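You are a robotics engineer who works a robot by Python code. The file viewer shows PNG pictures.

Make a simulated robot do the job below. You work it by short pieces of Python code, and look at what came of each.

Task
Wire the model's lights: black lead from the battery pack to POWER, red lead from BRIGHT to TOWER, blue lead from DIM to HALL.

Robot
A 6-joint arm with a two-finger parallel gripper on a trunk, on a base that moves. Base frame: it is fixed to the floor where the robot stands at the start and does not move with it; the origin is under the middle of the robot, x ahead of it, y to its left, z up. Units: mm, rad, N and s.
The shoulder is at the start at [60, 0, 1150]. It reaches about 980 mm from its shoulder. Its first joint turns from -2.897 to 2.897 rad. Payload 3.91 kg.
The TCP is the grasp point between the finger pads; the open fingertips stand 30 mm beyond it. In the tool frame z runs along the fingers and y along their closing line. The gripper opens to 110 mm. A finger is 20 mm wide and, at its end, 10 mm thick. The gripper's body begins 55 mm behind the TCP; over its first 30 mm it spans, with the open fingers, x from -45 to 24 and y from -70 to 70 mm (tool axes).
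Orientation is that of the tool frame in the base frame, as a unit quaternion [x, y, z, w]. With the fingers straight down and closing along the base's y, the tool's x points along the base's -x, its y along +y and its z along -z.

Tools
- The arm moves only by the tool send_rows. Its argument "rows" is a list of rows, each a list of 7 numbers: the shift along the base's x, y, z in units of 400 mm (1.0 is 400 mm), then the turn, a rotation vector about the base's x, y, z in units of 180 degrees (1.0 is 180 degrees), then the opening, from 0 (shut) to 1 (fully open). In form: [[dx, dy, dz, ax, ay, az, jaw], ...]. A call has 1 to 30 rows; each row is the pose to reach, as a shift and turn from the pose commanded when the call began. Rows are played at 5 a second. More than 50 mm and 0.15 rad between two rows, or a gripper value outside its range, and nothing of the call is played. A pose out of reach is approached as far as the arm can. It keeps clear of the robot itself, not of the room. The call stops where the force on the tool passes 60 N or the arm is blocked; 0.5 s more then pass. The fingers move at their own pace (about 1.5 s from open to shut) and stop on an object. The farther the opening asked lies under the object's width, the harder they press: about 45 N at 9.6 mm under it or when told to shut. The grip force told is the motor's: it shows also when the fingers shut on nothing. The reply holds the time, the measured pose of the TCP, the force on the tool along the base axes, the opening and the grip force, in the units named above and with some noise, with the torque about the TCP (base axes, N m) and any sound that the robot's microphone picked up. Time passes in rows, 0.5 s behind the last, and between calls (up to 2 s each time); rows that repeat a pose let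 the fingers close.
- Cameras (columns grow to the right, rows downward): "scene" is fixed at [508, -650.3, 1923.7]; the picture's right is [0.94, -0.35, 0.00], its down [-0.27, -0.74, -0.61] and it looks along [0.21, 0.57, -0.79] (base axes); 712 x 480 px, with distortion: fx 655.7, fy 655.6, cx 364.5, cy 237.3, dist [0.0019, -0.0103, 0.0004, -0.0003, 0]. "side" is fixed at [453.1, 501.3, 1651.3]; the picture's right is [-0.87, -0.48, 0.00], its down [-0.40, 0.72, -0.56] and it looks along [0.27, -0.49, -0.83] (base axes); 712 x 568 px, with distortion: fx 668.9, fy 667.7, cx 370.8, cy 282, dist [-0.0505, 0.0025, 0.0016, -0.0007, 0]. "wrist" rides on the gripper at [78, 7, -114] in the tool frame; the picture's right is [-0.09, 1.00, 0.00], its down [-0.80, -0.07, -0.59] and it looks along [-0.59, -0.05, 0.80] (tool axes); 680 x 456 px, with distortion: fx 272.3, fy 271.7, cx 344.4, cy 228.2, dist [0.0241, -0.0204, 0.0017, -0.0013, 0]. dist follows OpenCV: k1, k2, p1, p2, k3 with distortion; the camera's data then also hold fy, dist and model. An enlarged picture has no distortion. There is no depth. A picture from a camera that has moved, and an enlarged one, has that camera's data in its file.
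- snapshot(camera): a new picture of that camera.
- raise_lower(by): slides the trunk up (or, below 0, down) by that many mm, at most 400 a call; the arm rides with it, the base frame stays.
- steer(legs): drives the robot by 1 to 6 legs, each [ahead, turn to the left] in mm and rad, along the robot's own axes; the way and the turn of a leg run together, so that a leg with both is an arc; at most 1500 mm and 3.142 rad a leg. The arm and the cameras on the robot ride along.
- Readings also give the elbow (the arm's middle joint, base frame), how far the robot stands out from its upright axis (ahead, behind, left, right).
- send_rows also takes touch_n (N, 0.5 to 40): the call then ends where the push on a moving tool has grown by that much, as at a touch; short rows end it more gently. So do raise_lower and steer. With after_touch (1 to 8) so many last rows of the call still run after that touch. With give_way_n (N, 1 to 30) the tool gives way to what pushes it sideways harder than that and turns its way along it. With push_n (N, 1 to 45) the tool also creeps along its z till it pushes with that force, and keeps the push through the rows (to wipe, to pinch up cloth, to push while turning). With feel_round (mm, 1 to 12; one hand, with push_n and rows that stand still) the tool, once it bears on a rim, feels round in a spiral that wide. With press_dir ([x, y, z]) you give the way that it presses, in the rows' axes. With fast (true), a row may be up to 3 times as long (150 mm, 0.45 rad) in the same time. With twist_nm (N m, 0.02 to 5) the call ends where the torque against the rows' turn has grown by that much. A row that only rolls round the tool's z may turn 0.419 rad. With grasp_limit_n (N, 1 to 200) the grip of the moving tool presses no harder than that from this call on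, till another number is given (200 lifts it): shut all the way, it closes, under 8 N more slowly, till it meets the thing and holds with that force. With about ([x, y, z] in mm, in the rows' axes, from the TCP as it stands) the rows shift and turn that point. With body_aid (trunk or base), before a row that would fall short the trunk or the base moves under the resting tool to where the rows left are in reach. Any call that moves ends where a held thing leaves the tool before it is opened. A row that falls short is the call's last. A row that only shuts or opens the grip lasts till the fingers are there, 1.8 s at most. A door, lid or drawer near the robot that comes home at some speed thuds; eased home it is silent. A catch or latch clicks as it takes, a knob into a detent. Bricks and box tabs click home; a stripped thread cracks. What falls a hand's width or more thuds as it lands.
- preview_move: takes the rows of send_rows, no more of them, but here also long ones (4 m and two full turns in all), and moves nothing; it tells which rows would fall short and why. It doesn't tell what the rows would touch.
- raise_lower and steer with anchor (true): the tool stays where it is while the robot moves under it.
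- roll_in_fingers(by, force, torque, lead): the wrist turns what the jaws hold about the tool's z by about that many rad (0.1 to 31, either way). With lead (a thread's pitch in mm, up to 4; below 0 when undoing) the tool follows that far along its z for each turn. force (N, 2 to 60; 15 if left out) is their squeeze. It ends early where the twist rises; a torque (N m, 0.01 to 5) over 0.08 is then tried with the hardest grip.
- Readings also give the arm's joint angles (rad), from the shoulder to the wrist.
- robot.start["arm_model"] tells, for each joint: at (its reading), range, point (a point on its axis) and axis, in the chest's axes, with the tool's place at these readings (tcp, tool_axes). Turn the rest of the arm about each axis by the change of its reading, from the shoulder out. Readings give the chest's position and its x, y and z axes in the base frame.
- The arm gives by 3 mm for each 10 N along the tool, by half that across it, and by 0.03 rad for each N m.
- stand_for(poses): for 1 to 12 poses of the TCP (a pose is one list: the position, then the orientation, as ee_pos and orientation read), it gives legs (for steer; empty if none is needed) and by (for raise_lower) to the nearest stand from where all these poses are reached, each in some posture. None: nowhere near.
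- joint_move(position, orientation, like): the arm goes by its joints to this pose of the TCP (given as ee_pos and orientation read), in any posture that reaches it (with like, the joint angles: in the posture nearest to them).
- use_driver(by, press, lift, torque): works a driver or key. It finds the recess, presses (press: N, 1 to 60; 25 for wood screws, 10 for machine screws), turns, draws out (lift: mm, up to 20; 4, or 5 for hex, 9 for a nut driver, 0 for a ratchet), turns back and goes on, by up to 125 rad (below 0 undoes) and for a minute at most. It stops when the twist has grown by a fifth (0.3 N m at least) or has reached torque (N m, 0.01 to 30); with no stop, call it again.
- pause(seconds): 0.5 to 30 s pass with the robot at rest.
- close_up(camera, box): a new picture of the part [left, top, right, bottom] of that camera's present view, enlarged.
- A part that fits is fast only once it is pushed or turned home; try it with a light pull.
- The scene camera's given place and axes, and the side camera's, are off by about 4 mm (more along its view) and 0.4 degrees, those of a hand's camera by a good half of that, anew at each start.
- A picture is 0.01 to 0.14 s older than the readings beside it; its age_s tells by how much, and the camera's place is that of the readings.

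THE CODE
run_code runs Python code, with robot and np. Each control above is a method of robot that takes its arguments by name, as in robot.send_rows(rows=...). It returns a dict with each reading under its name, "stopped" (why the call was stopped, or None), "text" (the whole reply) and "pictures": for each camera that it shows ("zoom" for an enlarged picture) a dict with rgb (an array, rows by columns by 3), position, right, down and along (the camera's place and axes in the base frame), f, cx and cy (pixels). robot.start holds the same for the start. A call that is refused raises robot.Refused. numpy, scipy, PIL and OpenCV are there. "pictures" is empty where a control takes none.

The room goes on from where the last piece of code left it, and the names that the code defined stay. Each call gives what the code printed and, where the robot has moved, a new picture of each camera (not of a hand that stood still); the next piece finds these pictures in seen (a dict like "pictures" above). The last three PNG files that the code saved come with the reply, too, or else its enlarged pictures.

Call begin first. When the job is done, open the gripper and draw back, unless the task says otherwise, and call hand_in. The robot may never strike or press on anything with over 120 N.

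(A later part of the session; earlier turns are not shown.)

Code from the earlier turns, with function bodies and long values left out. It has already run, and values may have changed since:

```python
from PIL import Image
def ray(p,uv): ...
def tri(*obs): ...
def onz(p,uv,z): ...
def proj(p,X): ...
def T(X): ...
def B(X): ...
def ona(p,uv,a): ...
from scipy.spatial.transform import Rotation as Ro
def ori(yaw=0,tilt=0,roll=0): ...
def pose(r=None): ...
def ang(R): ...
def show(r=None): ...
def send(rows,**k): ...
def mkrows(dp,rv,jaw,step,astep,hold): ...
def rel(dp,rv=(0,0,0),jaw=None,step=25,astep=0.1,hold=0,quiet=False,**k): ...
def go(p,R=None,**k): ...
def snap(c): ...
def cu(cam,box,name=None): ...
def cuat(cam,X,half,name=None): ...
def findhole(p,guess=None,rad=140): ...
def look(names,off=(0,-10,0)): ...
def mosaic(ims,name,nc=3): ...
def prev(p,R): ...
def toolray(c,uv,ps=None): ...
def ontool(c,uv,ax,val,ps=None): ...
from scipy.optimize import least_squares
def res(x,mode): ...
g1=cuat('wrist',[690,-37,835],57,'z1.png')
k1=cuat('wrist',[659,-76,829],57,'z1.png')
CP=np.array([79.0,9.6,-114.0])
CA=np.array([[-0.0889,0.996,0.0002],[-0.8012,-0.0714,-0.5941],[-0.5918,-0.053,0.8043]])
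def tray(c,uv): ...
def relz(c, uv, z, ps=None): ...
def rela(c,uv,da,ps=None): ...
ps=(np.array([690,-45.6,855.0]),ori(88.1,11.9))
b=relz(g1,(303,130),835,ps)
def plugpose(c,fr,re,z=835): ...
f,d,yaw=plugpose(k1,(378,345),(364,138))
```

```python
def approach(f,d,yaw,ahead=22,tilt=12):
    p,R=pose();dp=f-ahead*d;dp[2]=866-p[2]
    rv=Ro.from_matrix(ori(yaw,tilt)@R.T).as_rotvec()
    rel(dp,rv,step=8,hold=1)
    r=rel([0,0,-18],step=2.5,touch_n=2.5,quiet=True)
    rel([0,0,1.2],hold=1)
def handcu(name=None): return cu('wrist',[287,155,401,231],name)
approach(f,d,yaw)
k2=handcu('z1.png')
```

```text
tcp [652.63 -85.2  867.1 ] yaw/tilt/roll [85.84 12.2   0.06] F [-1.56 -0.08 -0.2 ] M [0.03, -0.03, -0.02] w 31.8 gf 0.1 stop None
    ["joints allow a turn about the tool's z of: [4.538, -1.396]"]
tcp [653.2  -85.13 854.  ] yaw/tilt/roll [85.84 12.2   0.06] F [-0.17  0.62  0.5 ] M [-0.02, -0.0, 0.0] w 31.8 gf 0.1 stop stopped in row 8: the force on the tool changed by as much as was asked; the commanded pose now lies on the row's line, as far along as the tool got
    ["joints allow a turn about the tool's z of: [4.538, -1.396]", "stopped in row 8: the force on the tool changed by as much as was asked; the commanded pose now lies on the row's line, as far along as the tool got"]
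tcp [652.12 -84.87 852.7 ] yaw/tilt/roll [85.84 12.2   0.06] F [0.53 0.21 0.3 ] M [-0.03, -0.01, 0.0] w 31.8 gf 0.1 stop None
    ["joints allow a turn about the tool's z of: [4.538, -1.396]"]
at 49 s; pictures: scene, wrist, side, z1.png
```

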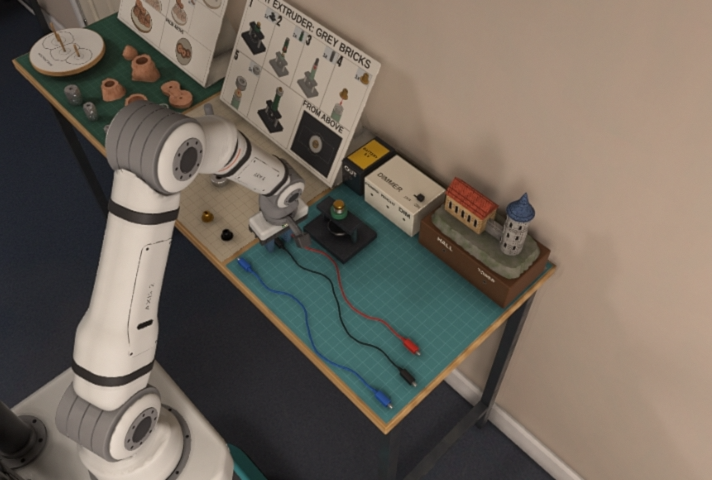

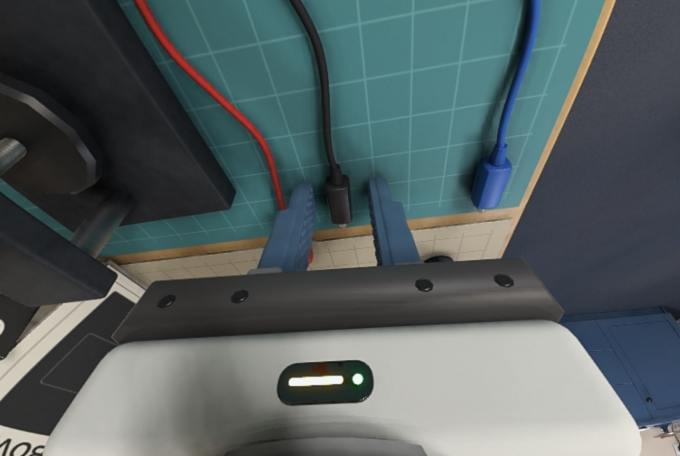

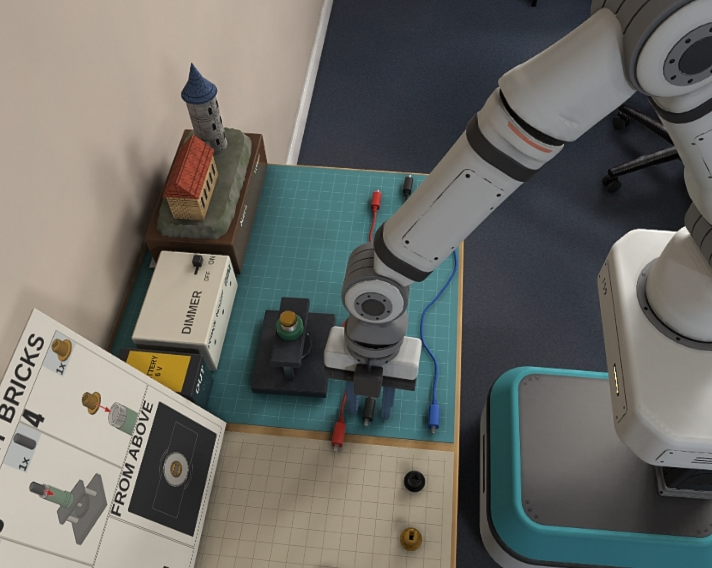

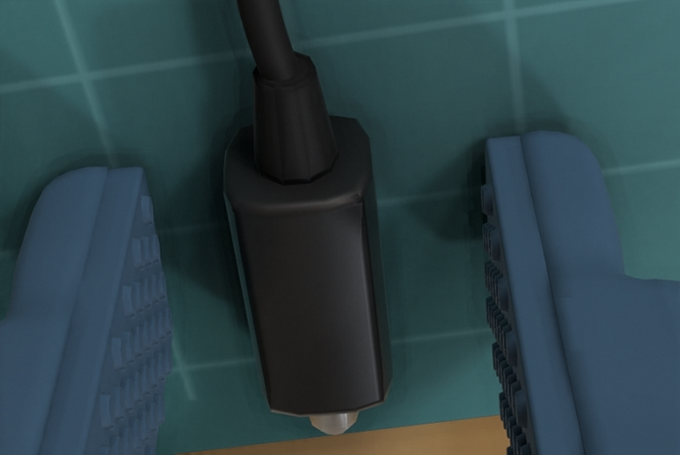

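```python
rel([1.0,0,0],hold=1,quiet=True)
rel([0,0,0],jaw=0.0,hold=3,grasp_limit_n=50)
k3=handcu('z1.png');print(T(k3['position']))
rel([0,0,45],step=10,hold=2)
k4=handcu('z2.png')
s1=cuat('side',[650,-70,878],60,'z3.png');s2=cuat('scene',[650,-70,878],60)
```

```text
tcp [652.89 -85.1  854.5 ] yaw/tilt/roll [85.84 12.2   0.06] F [-0.74  1.3  -0.2 ] M [-0.03, 0.03, 0.02] w 12.5 gf 44.9 stop None
    ['mean force: [-0.05, 0.04, 0.16]', "joints allow a turn about the tool's z of: [4.538, -1.396]"]
[ 639.26 -185.7   950.2 ]
tcp [653.96 -83.38 900.  ] yaw/tilt/roll [85.84 12.2   0.06] F [ 0.12 -0.49 -0.6 ] M [0.01, 0.02, 0.01] w 12.5 gf 44.6 stop None
    ['mean force: [-0.27, -0.32, -0.22]', "joints allow a turn about the tool's z of: [4.363, -1.571]"]
at 52 s; pictures: scene, wrist, side, z1.png, z2.png, z3.png
```

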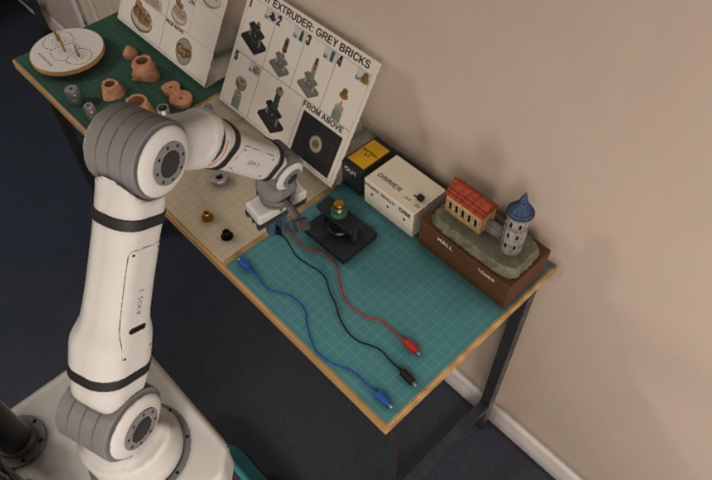

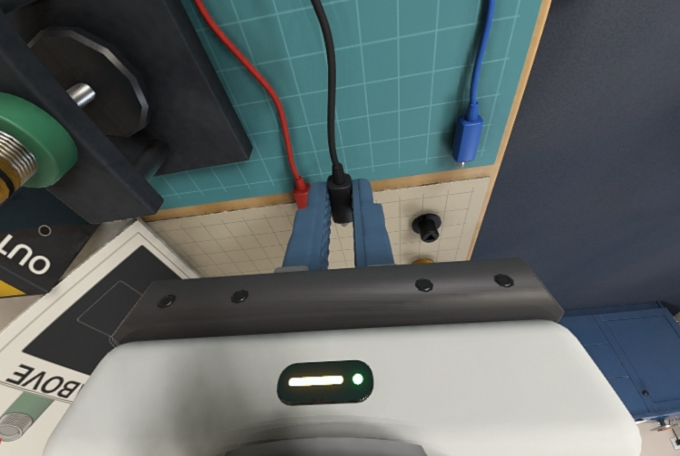

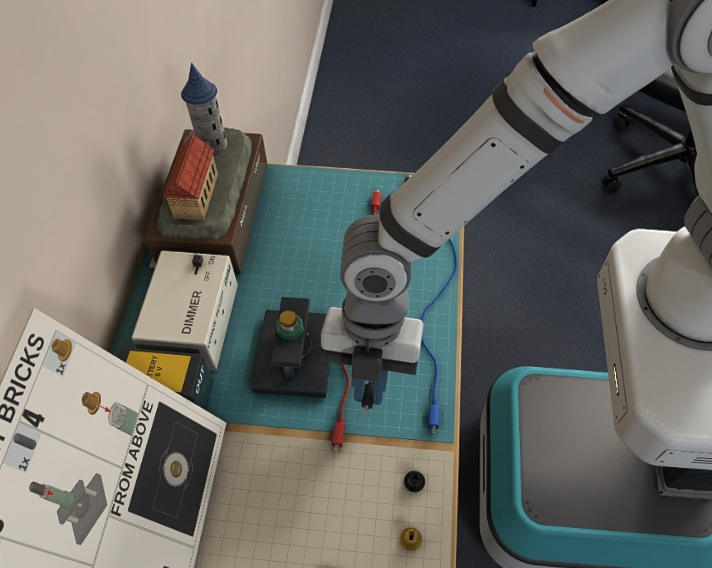

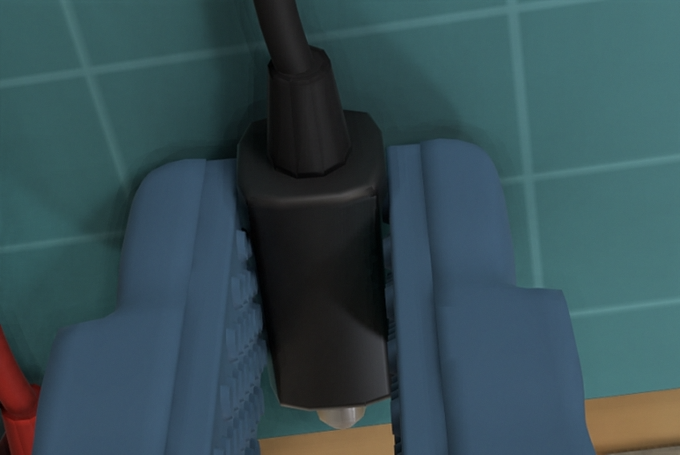

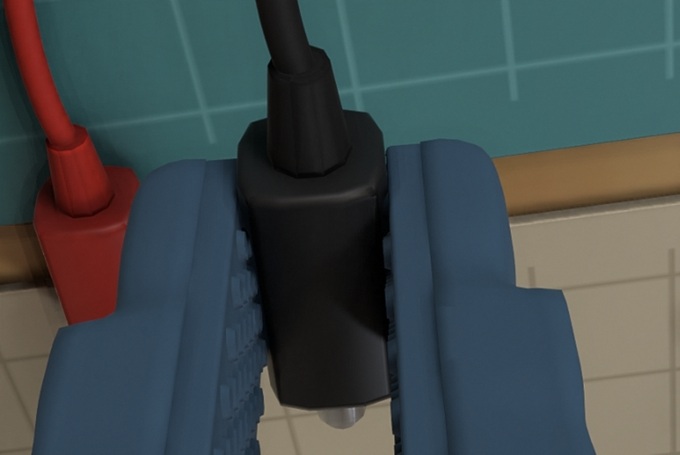

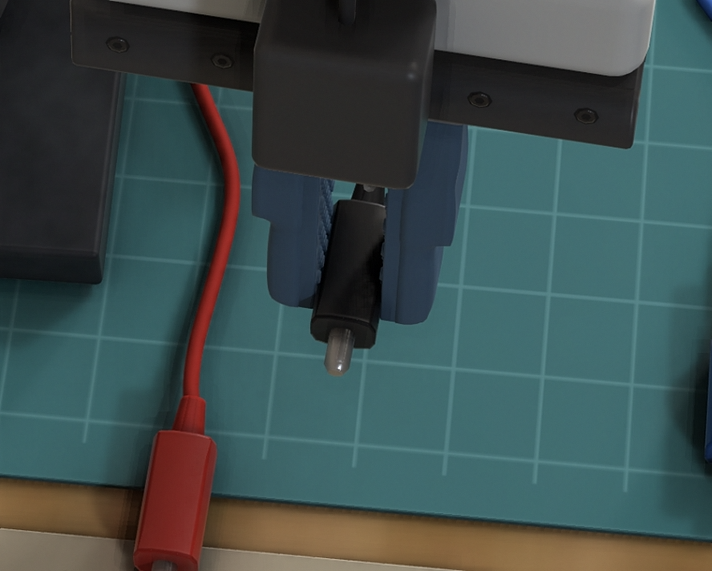

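```python
go([700,-62,905],ori(35,12),step=12,astep=0.1)
go([770,-68,900],ori(0,12),step=12,astep=0.1)
go([815,-77,890],ori(0,12),step=10,hold=2)
k5=handcu('z1.png')
s1=cuat('side',[850,-78,863],60,'z2.png');s2=cuat('scene',[850,-78,863],60,'z3.png')
```

```text
tcp [701.11 -61.46 905.3 ] yaw/tilt/roll [35.29 11.88  0.29] F [-0.22 -0.01  0.1 ] M [-0.03, -0.02, -0.03] w 12.5 gf 45.3 stop None
    ["joints allow a turn about the tool's z of: [3.316, -2.618]"]
tcp [769.91 -70.75 899.6 ] yaw/tilt/roll [-0.19 11.8  -0.21] F [ 0.61 -1.36  0.1 ] M [0.0, 0.01, 0.03] w 12.5 gf 44.8 stop None
    ["joints allow a turn about the tool's z of: [2.443, -3.491]"]
tcp [815.49 -73.99 889.7 ] yaw/tilt/roll [-0.05 11.98  0.09] F [-0.43 -0.25  0.  ] M [0.01, -0.0, -0.03] w 12.5 gf 44.9 stop None
    ['mean force: [-0.27, -0.68, -0.3]', "joints allow a turn about the tool's z of: [2.443, -3.316]"]
at 58 s; pictures: scene, wrist, side, z1.png, z2.png, z3.png
```

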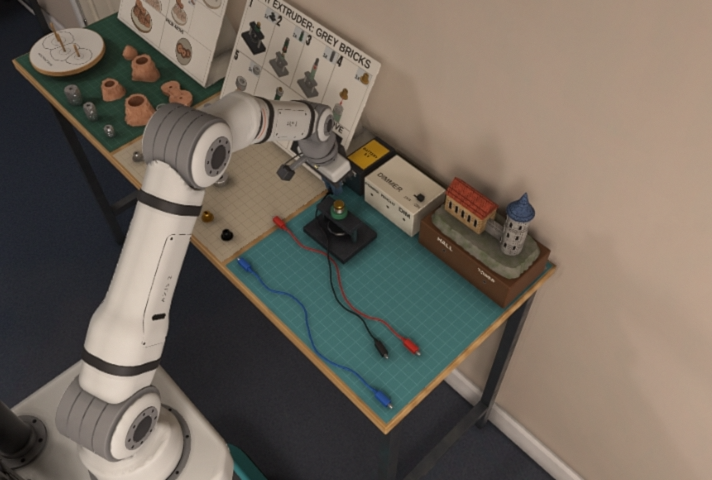

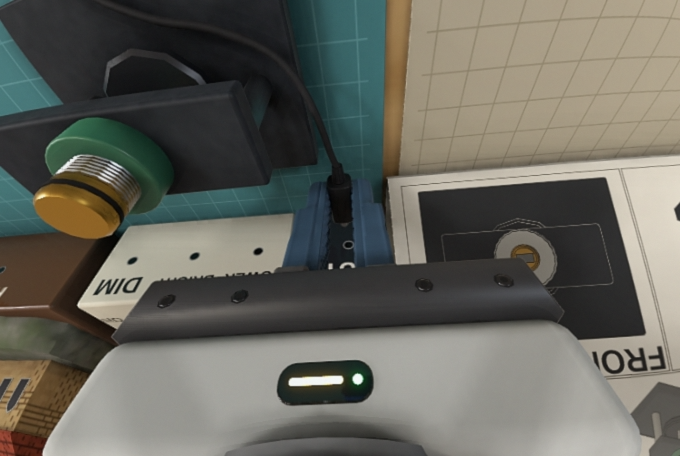

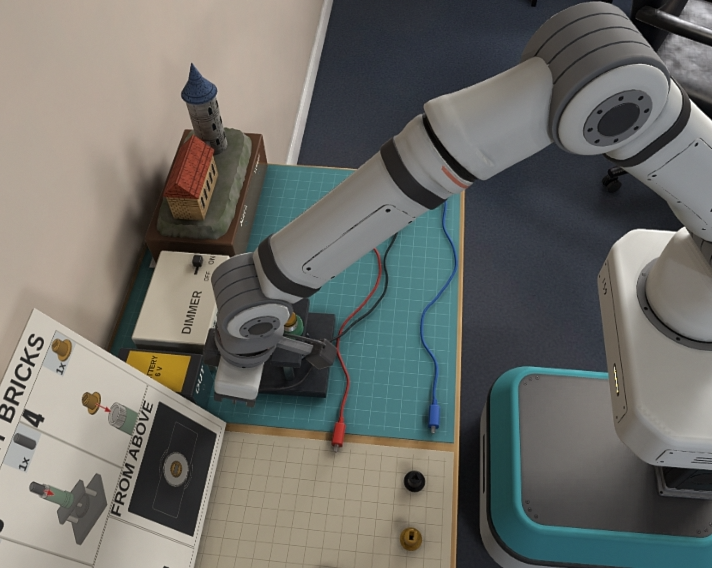

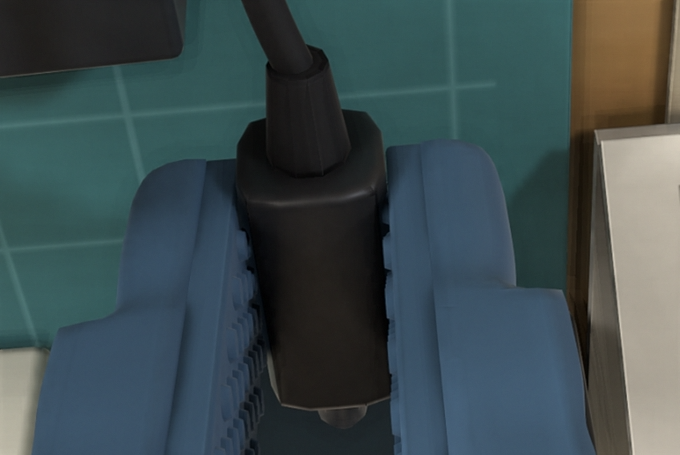

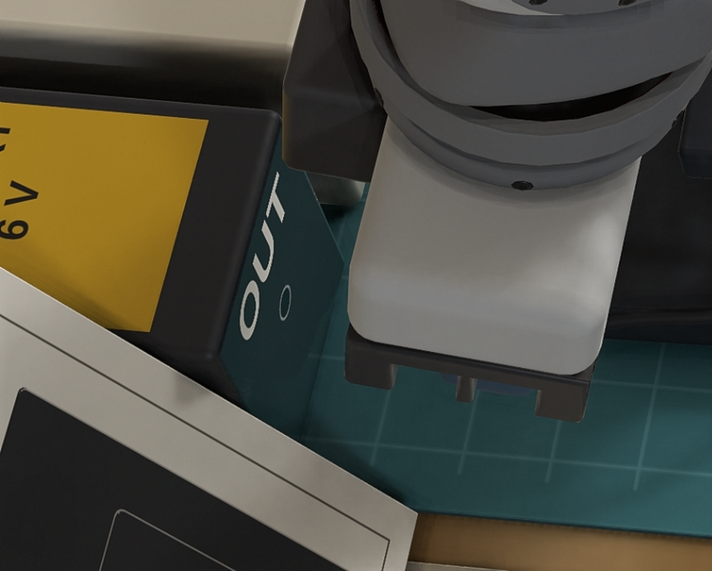

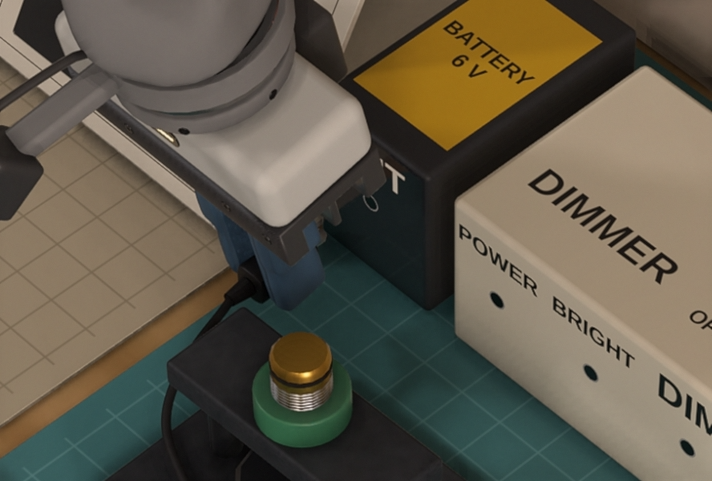

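```python
w=snap('wrist');print(T(w['position']))
def sockcu(uv,name=None):
    u,v=uv;c=cu('wrist',[u-57,v-38,u+57,v+38],name);return c
cs={}
for n,uv in dict(DIM=(133,260),BRIGHT=(194,256),POWER=(258,251),OUT=(348,244)).items():
    c=sockcu(uv);g=proj(c,np.array(ray(w,uv)[0]+ray(w,uv)[1]*200))[0];h=findhole(c,g,60);cs[n]=(c,h);print(n,g,h)
Image.fromarray(np.clip(cs['OUT'][0]['rgb']*1.8,0,255).astype('uint8')).save('z1.png')
Image.fromarray(cs['POWER'][0]['rgb']).save('z2.png')
```

```text
[715.06 -70.25 984.6 ]
DIM [342.59 227.67] [338.24 231.97]
BRIGHT [339.53 227.62] [342.31 228.22]
POWER [339.06 227.9 ] [339.53 229.98]
OUT [339.68 228.01] [342.28 232.48]
at 58 s; pictures: z1.png, z2.png
```

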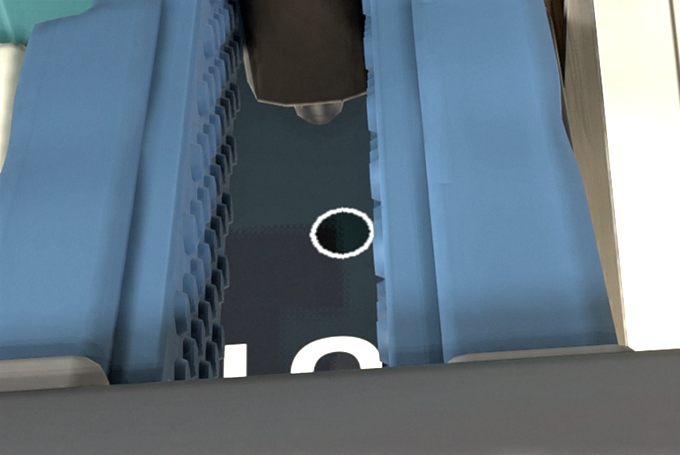

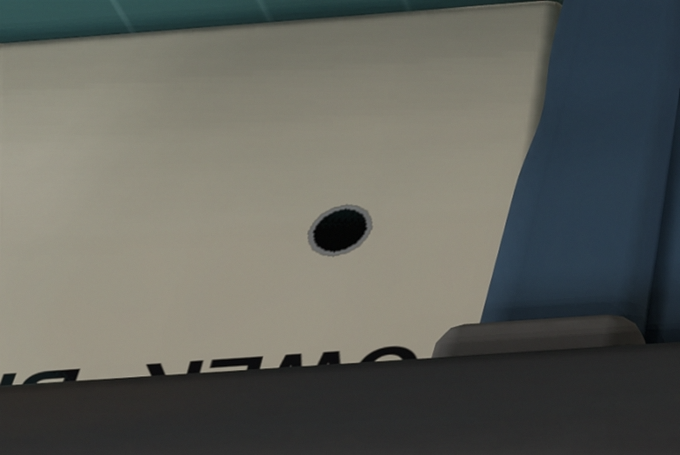

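```python
BS=dict(OUT=0,POWER=-67.05,BRIGHT=-115.1,DIM=-163.1,HALL=-275.2,TOWER=-380.2)
def fitrow(cs):
    # socket row relative to the camera (table axes); returns OUT-origin position relative to camera
    def rs(x):
        o=[]
        for n,(c,h) in cs.items():
            d=T(ray(c,h)[1]);X=x[:3]+BS[n]*np.array([x[3],1,x[4]])
            o+=list(np.cross(X,d))
        return np.array(o+[x[3]*20,x[4]*20])
    s=least_squares(rs,[157,-8,-121,0,0]);print('fit',s.x[:3],s.x[3:]*1000,'res',np.abs(s.fun).max());return s.x
x=fitrow(cs);print('OUT in cam-world',T(w['position'])+x[:3])
def camz(c,uv,dz):
    d=T(ray(c,uv)[1]);return d*dz/d[2]
def cama(c,uv,da):
    d=T(ray(c,uv)[1]);return d*da/d[0]
print('box bottom',cama(cs['POWER'][0],(300,19),x[0]))
for dz in(-120.5,-121.5,-122.5): print('pin end',camz(cs['OUT'][0],(319,108),dz), 'front top',camz(cs['OUT'][0],(312,101),dz+6))
# grid size at grasp gives the table depth
for a,b in [((88,67),(515,8)),((131,238),(527,178))]:
    print(np.linalg.norm(camz(k3,a,-127.5)-camz(k3,b,-127.5)))
print('plug width',np.linalg.norm(camz(k3,(237,170),-121)-camz(k3,(386,152),-121)))
```

```text
fit [ 156.94   -7.97 -122.28] [-1.03 -2.32] res 0.04630307504083234
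OUT in cam-world [872.01 -78.22 862.32]
box bottom [ 156.94  -87.8  -159.68]
pin end [ 132.14   -8.74 -120.5 ] front top [ 124.4    -8.94 -114.5 ]
pin end [ 133.24   -8.82 -121.5 ] front top [ 125.49   -9.02 -115.5 ]
pin end [ 134.33   -8.89 -122.5 ] front top [ 126.57   -9.1  -116.5 ]
40.12690112219253
41.19339333263941
plug width 14.21201567540925
at 58 s; pictures: none, as the robot has not moved
```

```python
rel([15,0.8,-1.2],step=5,hold=2)
def tipcu(name=None,gain=1.6):
    c=cu('wrist',[290,190,404,266]);
    if name:Image.fromarray(np.clip(c['rgb']*gain,0,255).astype('uint8')).save(name)
    return c
def rowfit(names,guess):
    w=snap('wrist');cs={}
    for n in names:
        X=w['position']+B(np.array(guess)+[0,BS[n],0])
        uv=proj(w,X)[0];c=sockcu(uv);h=findhole(c,proj(c,X)[0],50)
        if h is not None: cs[n]=(c,h)
        else: print(n,'not found')
    x=fitrow(cs);print('cam',T(w['position']),'OUT at',T(w['position'])+x[:3]);return x,cs
x,cs=rowfit(['DIM','BRIGHT','POWER','OUT'],[142,-8.8,-121])
c=tipcu('z1.png')
```

```text
tcp [828.95 -74.39 889.1 ] yaw/tilt/roll [ 0.05 12.06 -0.05] F [-0.13 -0.05  0.1 ] M [-0.0, -0.01, -0.02] w 12.5 gf 44.9 stop None
    ['mean force: [0.04, 0.24, 0.04]', "joints allow a turn about the tool's z of: [2.618, -3.316]"]
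fit [ 142.18   -8.22 -121.34] [-1.11 -2.25] res 0.04498822418252977
cam [729.94 -69.63 982.  ] OUT at [872.13 -77.85 860.66]
at 59 s; pictures: scene, wrist, side, z1.png
```

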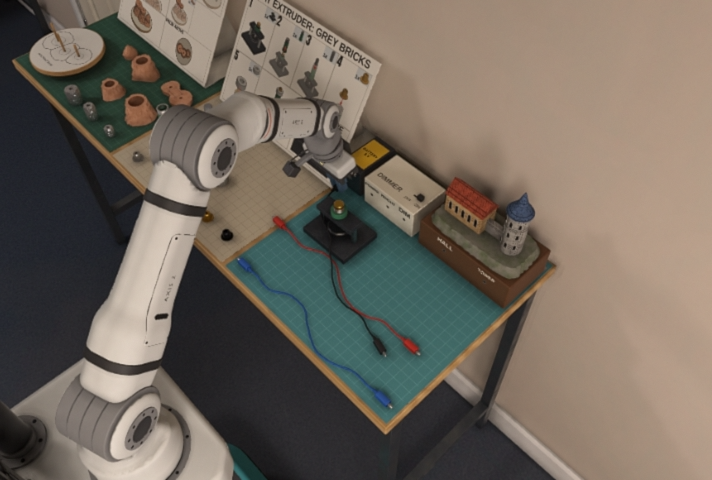

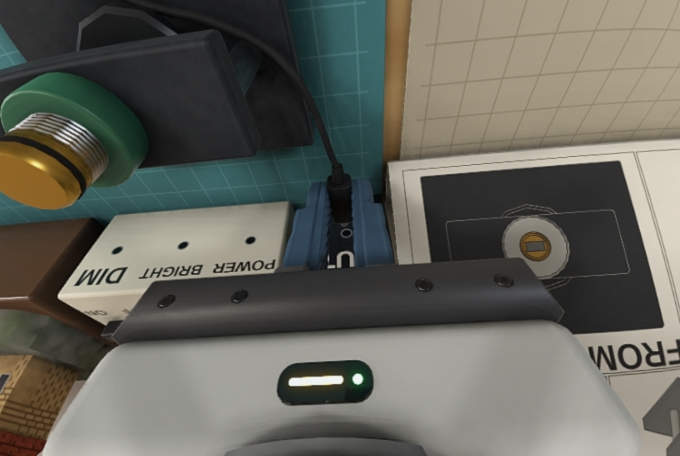

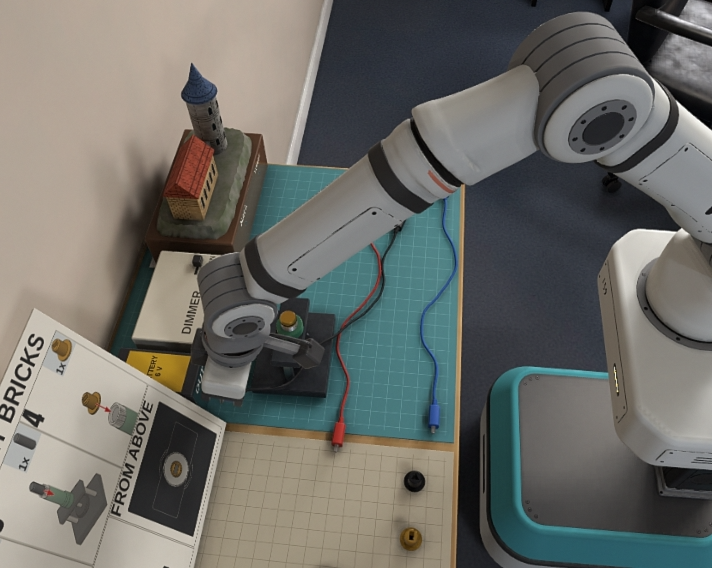

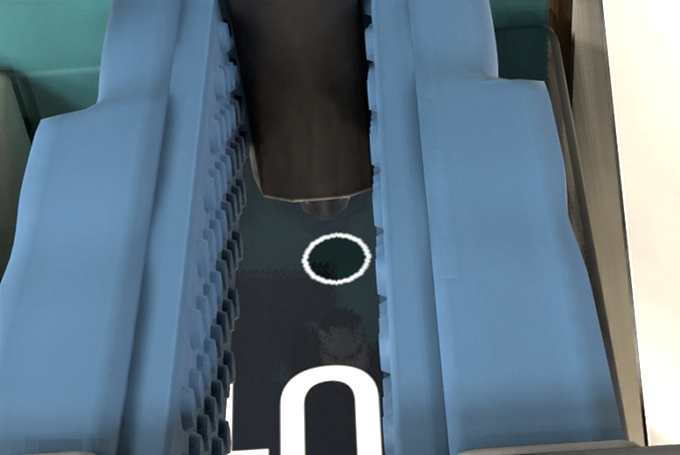

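```python
rel([0,0.6,0],hold=1,quiet=True)
rel([17,0,0],step=1.2,touch_n=4)
x,cs=rowfit(['DIM','BRIGHT','POWER'],[133,-8.8,-121])
c=tipcu('z1.png')
```

```text
tcp [841.5  -74.61 888.6 ] yaw/tilt/roll [-0.03 11.89  0.23] F [0.33 0.51 0.  ] M [-0.03, -0.01, -0.01] w 12.4 gf 45.0 stop stopped in row 13: the force on the tool changed by as much as was asked; the commanded pose now lies on the row's line, as far along as the tool got
    ["joints allow a turn about the tool's z of: [2.618, -3.316]", "stopped in row 13: the force on the tool changed by as much as was asked; the commanded pose now lies on the row's line, as far along as the tool got"]
fit [ 129.69   -8.18 -121.32] [-0.42 -0.28] res 0.010897783502116454
cam [740.82 -70.44 983.1 ] OUT at [870.51 -78.62 861.78]
at 63 s; pictures: scene, wrist, side, z1.png
```

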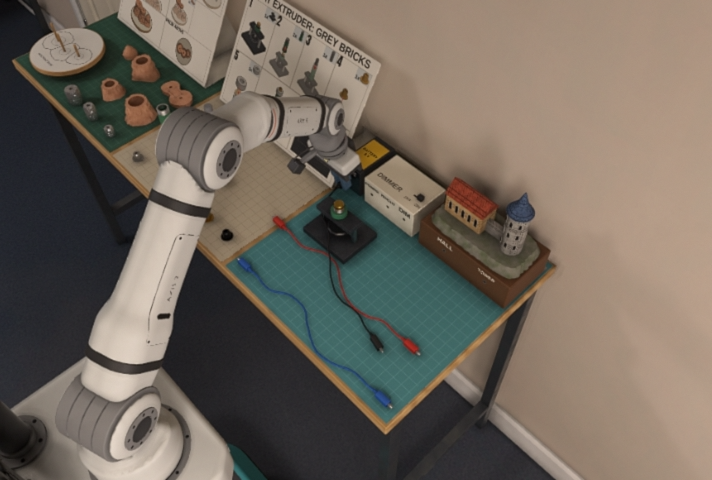

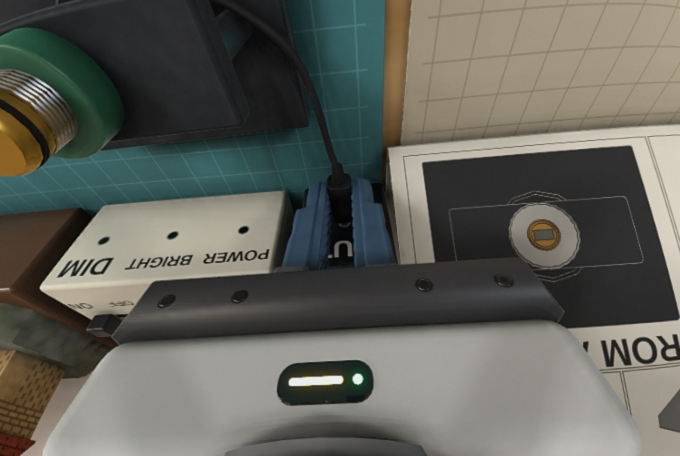

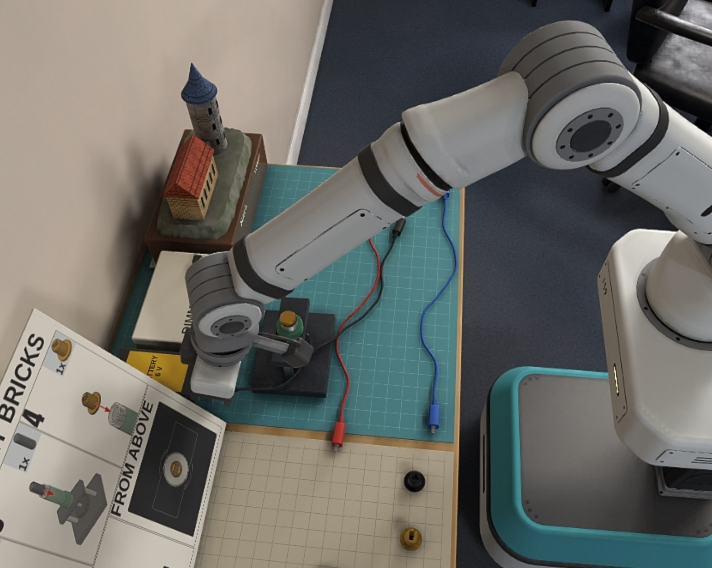

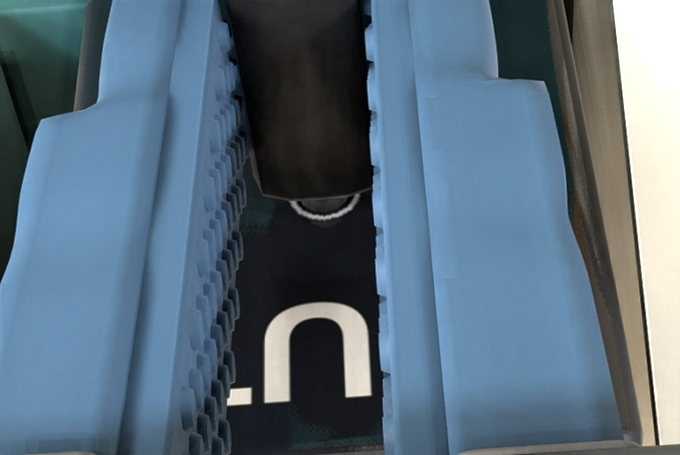

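```python
rel([7,0,0],step=0.7,touch_n=16)
x,cs=rowfit(['DIM','BRIGHT','POWER'],[126,-8.2,-121])
c=tipcu('z1.png');k6=handcu('z2.png')
```

```text
tcp [844.44 -73.38 888.5 ] yaw/tilt/roll [ 0.15 11.46 -0.17] F [-10.01   3.81  -0.9 ] M [0.1, 0.25, 0.1] w 12.4 gf 44.7 stop None
    ["joints allow a turn about the tool's z of: [2.618, -3.316]"]
fit [ 126.53   -8.88 -121.54] [-1.77 -2.05] res 0.04109994150348417
cam [744.99 -68.87 984.1 ] OUT at [871.53 -77.75 862.56]
at 65 s; pictures: scene, wrist, side, z1.png, z2.png
```

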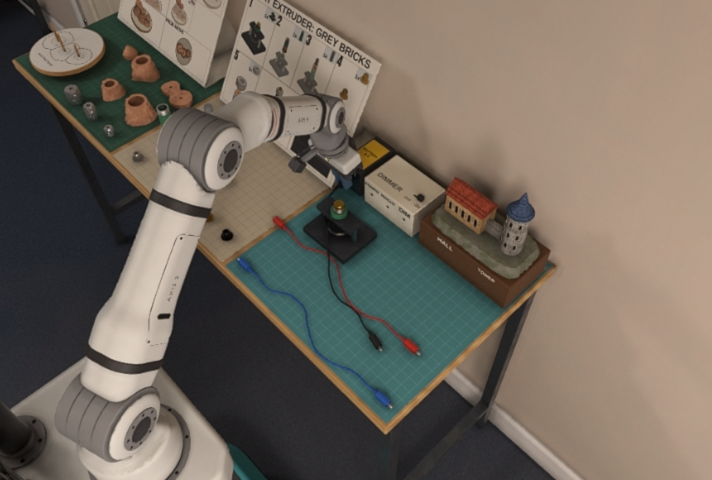

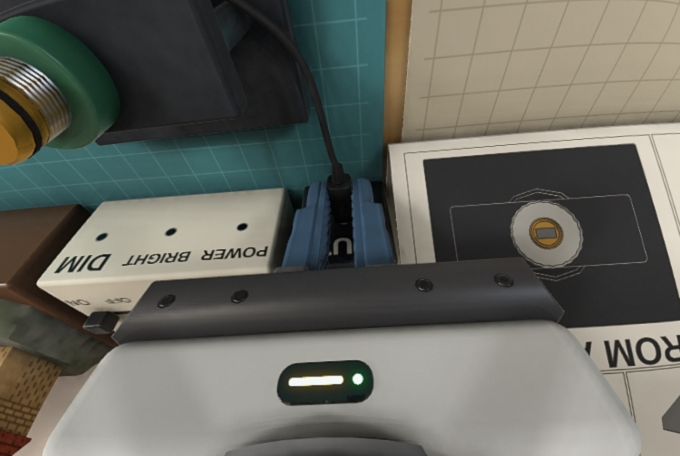

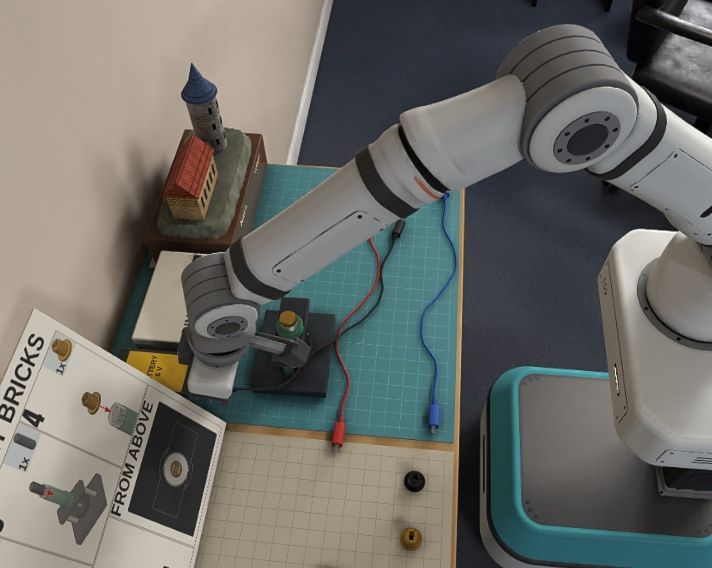

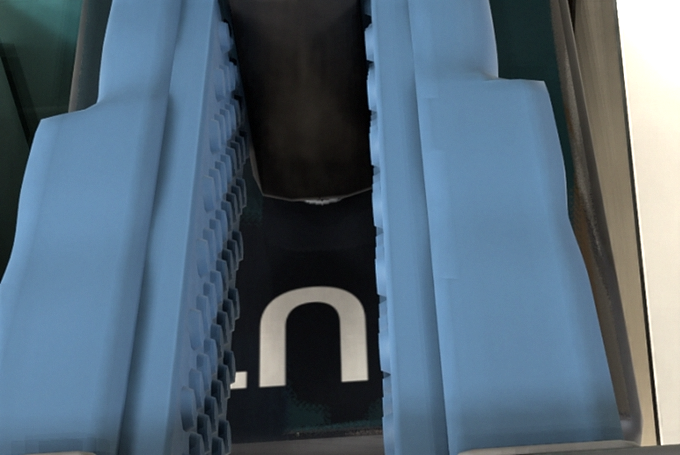

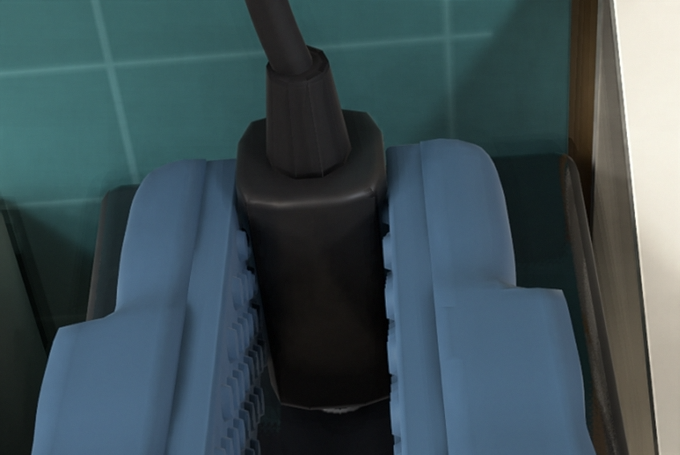

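```python
rel([0,1.0,0],hold=3)
for i in range(3):
    r=rel([1.3,0,0],step=0.7,hold=3)
    x,cs=rowfit(['DIM','BRIGHT','POWER'],[126,-8.8,-121])
    c=tipcu('z%d.png'%(i+1))
    if abs(T(r['ft_force'])[0])>20:break
```

```text
tcp [844.7  -73.28 888.6 ] yaw/tilt/roll [ 0.03 11.43 -0.27] F [-10.87  -0.18   0.3 ] M [0.04, 0.3, -0.02] w 12.4 gf 45.3 stop None
    ['mean force: [-9.92, -3.95, -0.23]', "joints allow a turn about the tool's z of: [2.618, -3.316]"]
tcp [846.93 -73.16 886.9 ] yaw/tilt/roll [ 0.03 11.55 -0.29] F [-9.77 -0.66  0.1 ] M [-0.01, 0.22, -0.02] w 12.4 gf 44.9 stop None
    ['mean force: [-8.73, -4.04, -0.22]', "joints allow a turn about the tool's z of: [2.618, -3.316]"]
fit [ 124.12   -9.34 -121.42] [-0.58 -0.81] res 0.016275740499682032
cam [746.62 -68.38 984.1 ] OUT at [870.74 -77.71 862.68]
tcp [846.96 -73.6  888.9 ] yaw/tilt/roll [ 0.03 11.55 -0.29] F [-9.4  -0.06 -0.1 ] M [0.04, 0.29, 0.0] w 12.4 gf 45.3 stop None
    ['mean force: [-8.13, -4.01, -0.07]', "joints allow a turn about the tool's z of: [2.618, -3.316]", 'heard: snap']
fit [ 123.55   -9.34 -121.42] [-0.54 -0.87] res 0.017451400979512737
cam [747.16 -68.39 984.1 ] OUT at [870.71 -77.73 862.68]
tcp [847.59 -73.66 888.7 ] yaw/tilt/roll [ 0.03 11.55 -0.29] F [-9.38 -0.5   0.3 ] M [-0.04, 0.24, -0.02] w 12.4 gf 45.0 stop None
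    ['mean force: [-8.2, -3.9, -0.24]', "joints allow a turn about the tool's z of: [2.618, -3.316]"]
fit [ 122.24   -9.29 -121.48] [-1.23 -1.32] res 0.026339501079811957
cam [747.92 -68.4  984.8 ] OUT at [870.16 -77.69 863.32]
at 69 s; pictures: scene, wrist, side, z1.png, z2.png, z3.png
```

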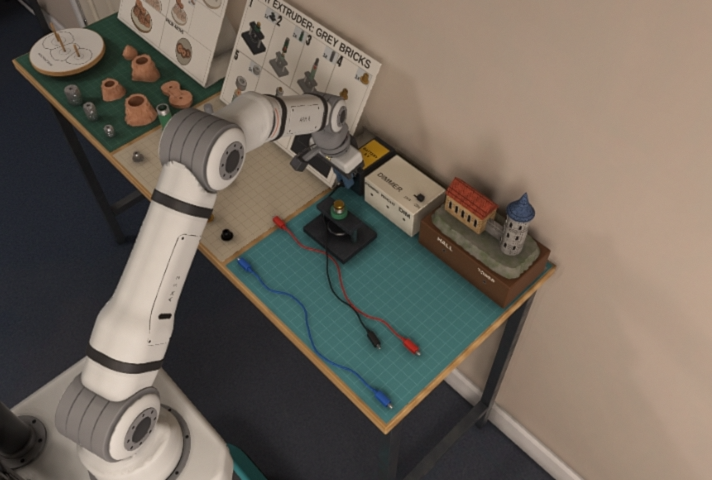

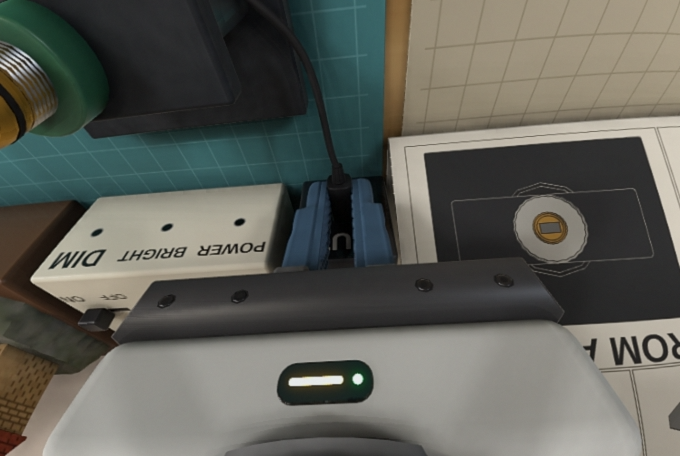

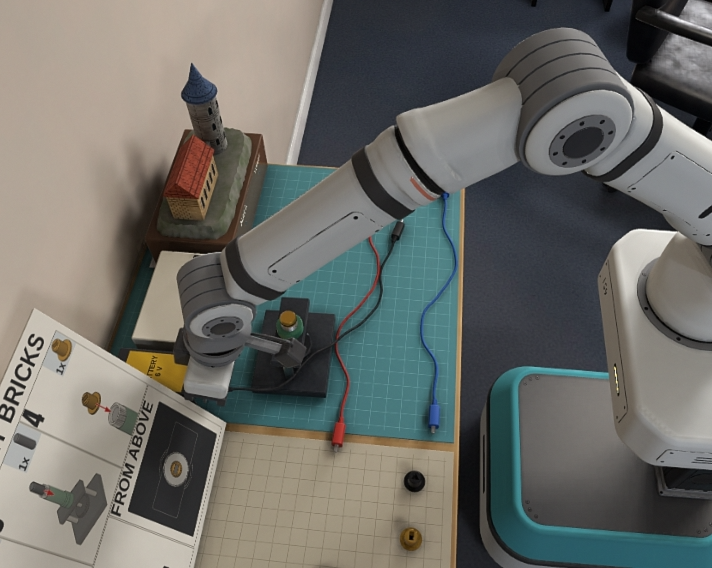

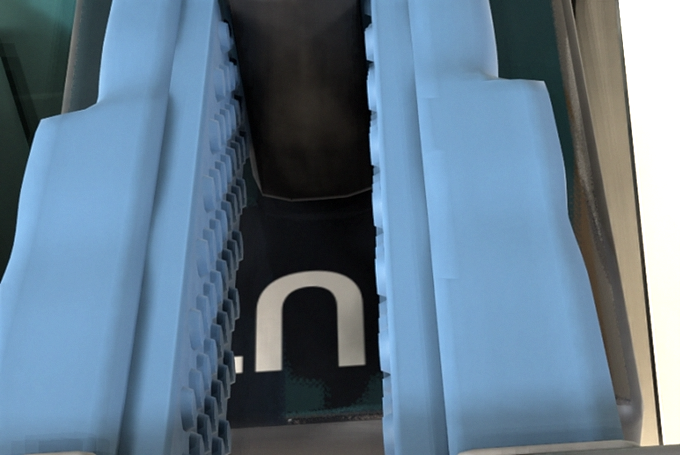

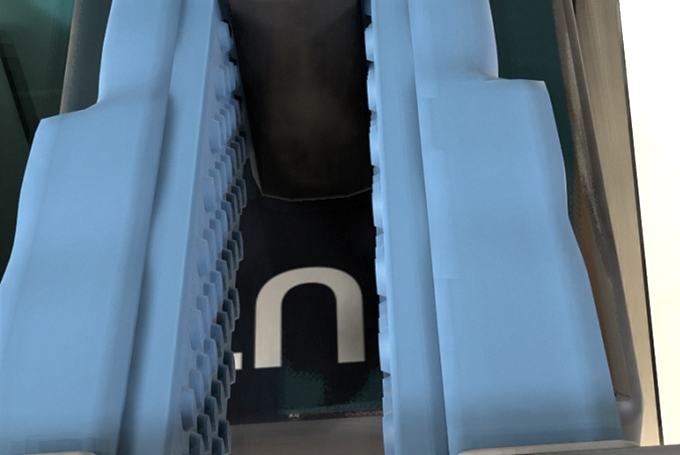

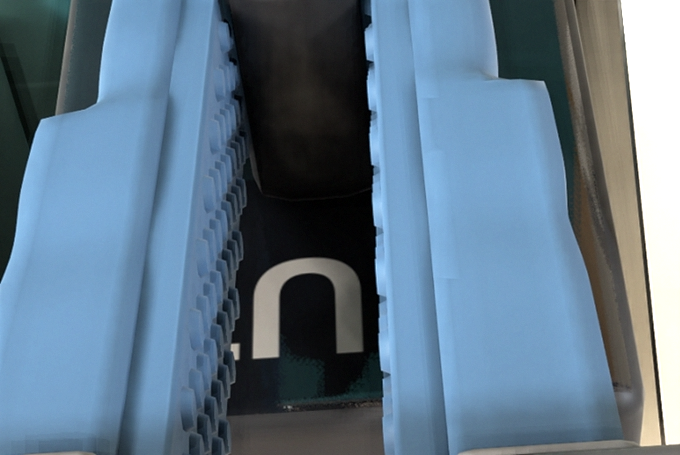

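```python
for i in range(3):
    r=rel([1.0,0,0],step=0.5,hold=3)
    x,cs=rowfit(['DIM','BRIGHT','POWER'],[122,-9.3,-121])
    c=tipcu('z%d.png'%(i+1))
    if abs(T(r['ft_force'])[0])>14:break
```

```text
tcp [847.68 -73.7  888.7 ] yaw/tilt/roll [ 0.03 11.43 -0.27] F [-9.87  1.13 -0.6 ] M [-0.01, 0.25, -0.04] w 12.4 gf 44.7 stop None
    ['mean force: [-9.59, -3.33, -0.44]', "joints allow a turn about the tool's z of: [2.618, -3.316]"]
fit [ 122.1    -9.29 -121.67] [-1.52 -1.3 ] res 0.03032757714103537
cam [748.11 -68.48 984.9 ] OUT at [870.21 -77.77 863.23]
tcp [847.72 -73.61 888.7 ] yaw/tilt/roll [-0.1  11.41 -0.37] F [-12.38  -2.9   -0.6 ] M [-0.01, 0.25, -0.04] w 12.4 gf 45.1 stop None
    ['mean force: [-10.21, -6.27, -0.39]', "joints allow a turn about the tool's z of: [2.618, -3.316]"]
fit [ 121.57   -9.7  -121.95] [-1.6  -1.39] res 0.03198433916797774
cam [749.   -67.67 984.1 ] OUT at [870.58 -77.37 862.15]
tcp [847.72 -73.61 888.8 ] yaw/tilt/roll [-0.08 11.33 -0.24] F [-15.52  -2.09   0.4 ] M [-0.09, 0.31, -0.01] w 12.4 gf 44.4 stop None
    ['mean force: [-14.09, -7.79, -0.21]', "joints allow a turn about the tool's z of: [2.618, -3.316]"]
fit [ 121.37   -9.68 -122.23] [-1.48 -1.51] res 0.030115365142376928
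cam [749.19 -67.75 984.4 ] OUT at [870.55 -77.42 862.17]
at 72 s; pictures: scene, wrist, side, z1.png, z2.png, z3.png
```

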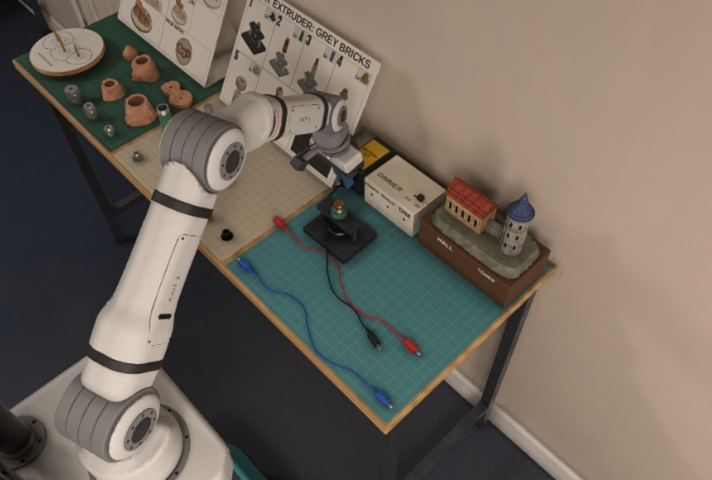

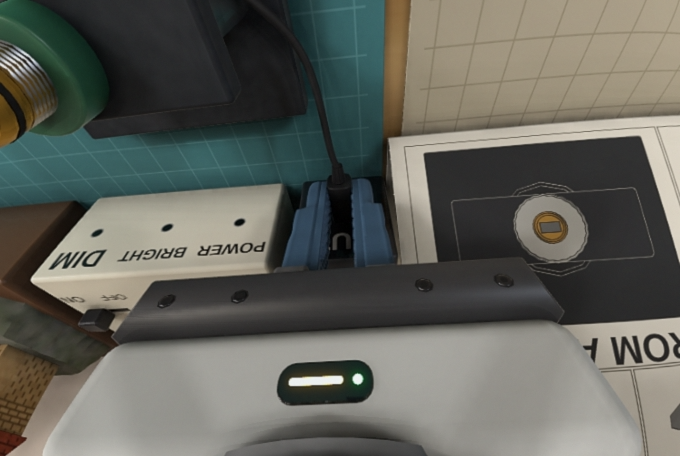

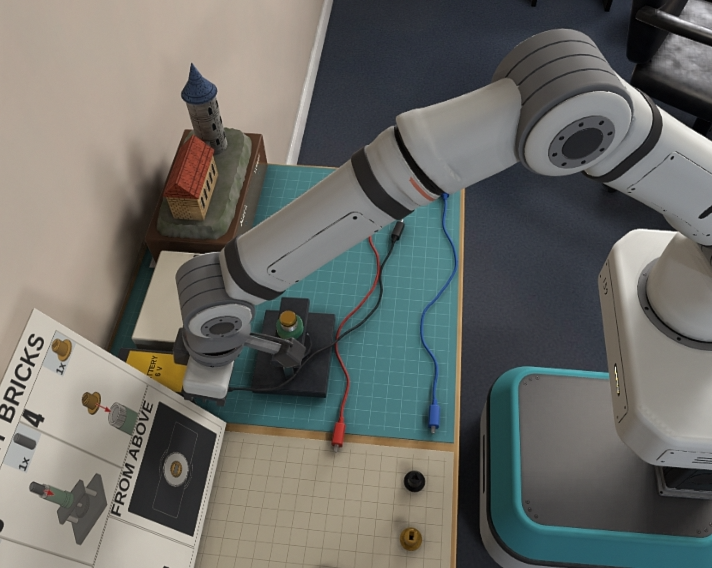

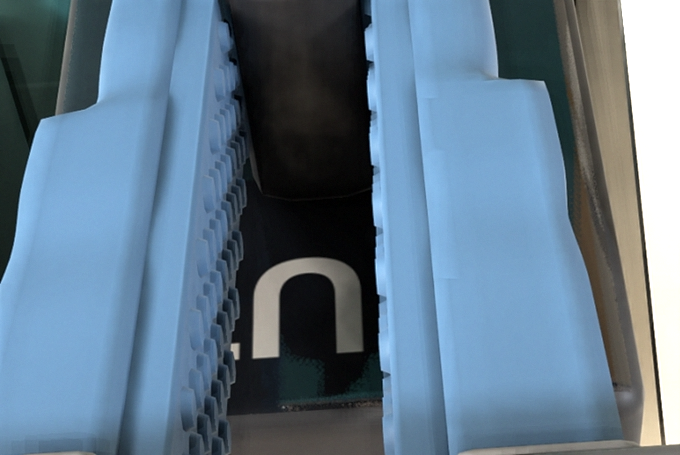

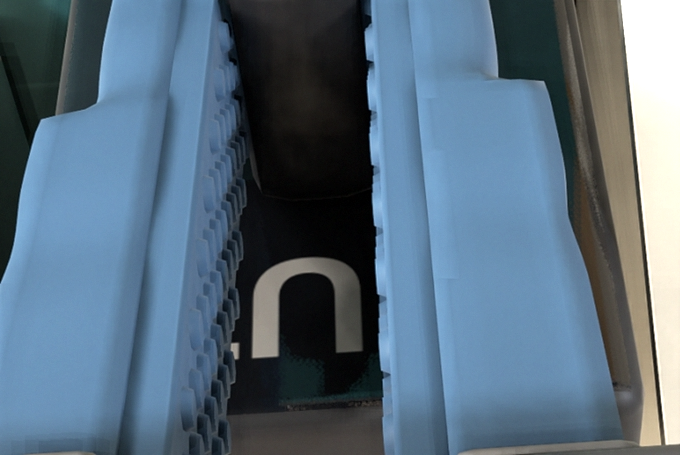

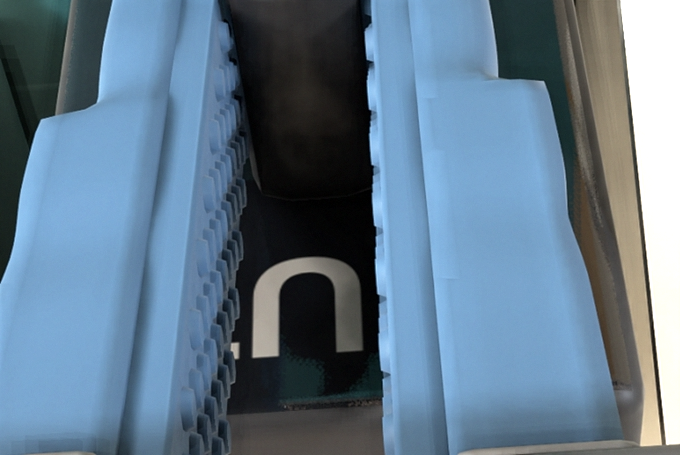

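```python
rel([-3.5,-0.3,0],step=1,hold=3)
for i in range(4):
    r=rel([-0.8,0,0],hold=3)
    if T(r['ft_force'])[0]>1.5:break
x,cs=rowfit(['DIM','BRIGHT','POWER'],[122,-9.3,-121])
c=tipcu('z1.png')
```

```text
tcp [847.55 -73.75 888.6 ] yaw/tilt/roll [ 0.04 11.82 -0.12] F [-7.58  0.13 -0.3 ] M [-0.03, 0.2, -0.01] w 12.4 gf 44.8 stop None
    ['mean force: [-6.74, -2.65, -0.27]', "joints allow a turn about the tool's z of: [2.618, -3.316]"]
tcp [847.55 -73.75 888.6 ] yaw/tilt/roll [ 0.04 11.82 -0.12] F [-7.54  0.22 -0.5 ] M [-0.0, 0.2, 0.03] w 12.4 gf 44.7 stop None
    ['mean force: [-7.1, -2.86, -0.37]', "joints allow a turn about the tool's z of: [2.618, -3.316]"]
tcp [847.45 -73.71 888.5 ] yaw/tilt/roll [ 0.06 11.97  0.08] F [-3.63 -0.82 -0.8 ] M [0.03, 0.13, 0.05] w 12.4 gf 44.9 stop None
    ['mean force: [-4.12, -1.6, -0.62]', "joints allow a turn about the tool's z of: [2.618, -3.316]"]
tcp [847.41 -73.8  888.4 ] yaw/tilt/roll [ 0.08 12.21  0.03] F [-0.34 -0.29 -2.3 ] M [-0.03, 0.05, 0.01] w 12.4 gf 44.7 stop None
    ['mean force: [-0.59, -0.26, -1.64]', "joints allow a turn about the tool's z of: [2.618, -3.316]"]
tcp [847.41 -73.8  888.4 ] yaw/tilt/roll [ 0.08 12.21  0.03] F [-1.3   0.78 -1.8 ] M [0.02, 0.07, 0.0] w 12.4 gf 44.9 stop None
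    ['mean force: [-0.82, -0.86, -2.02]', "joints allow a turn about the tool's z of: [2.618, -3.316]"]
fit [ 123.03   -9.03 -120.21] [-1.07 -1.09] res 0.021874471011629825
cam [748.29 -68.56 983.3 ] OUT at [871.32 -77.59 863.09]
at 78 s; pictures: scene, wrist, side, z1.png
```

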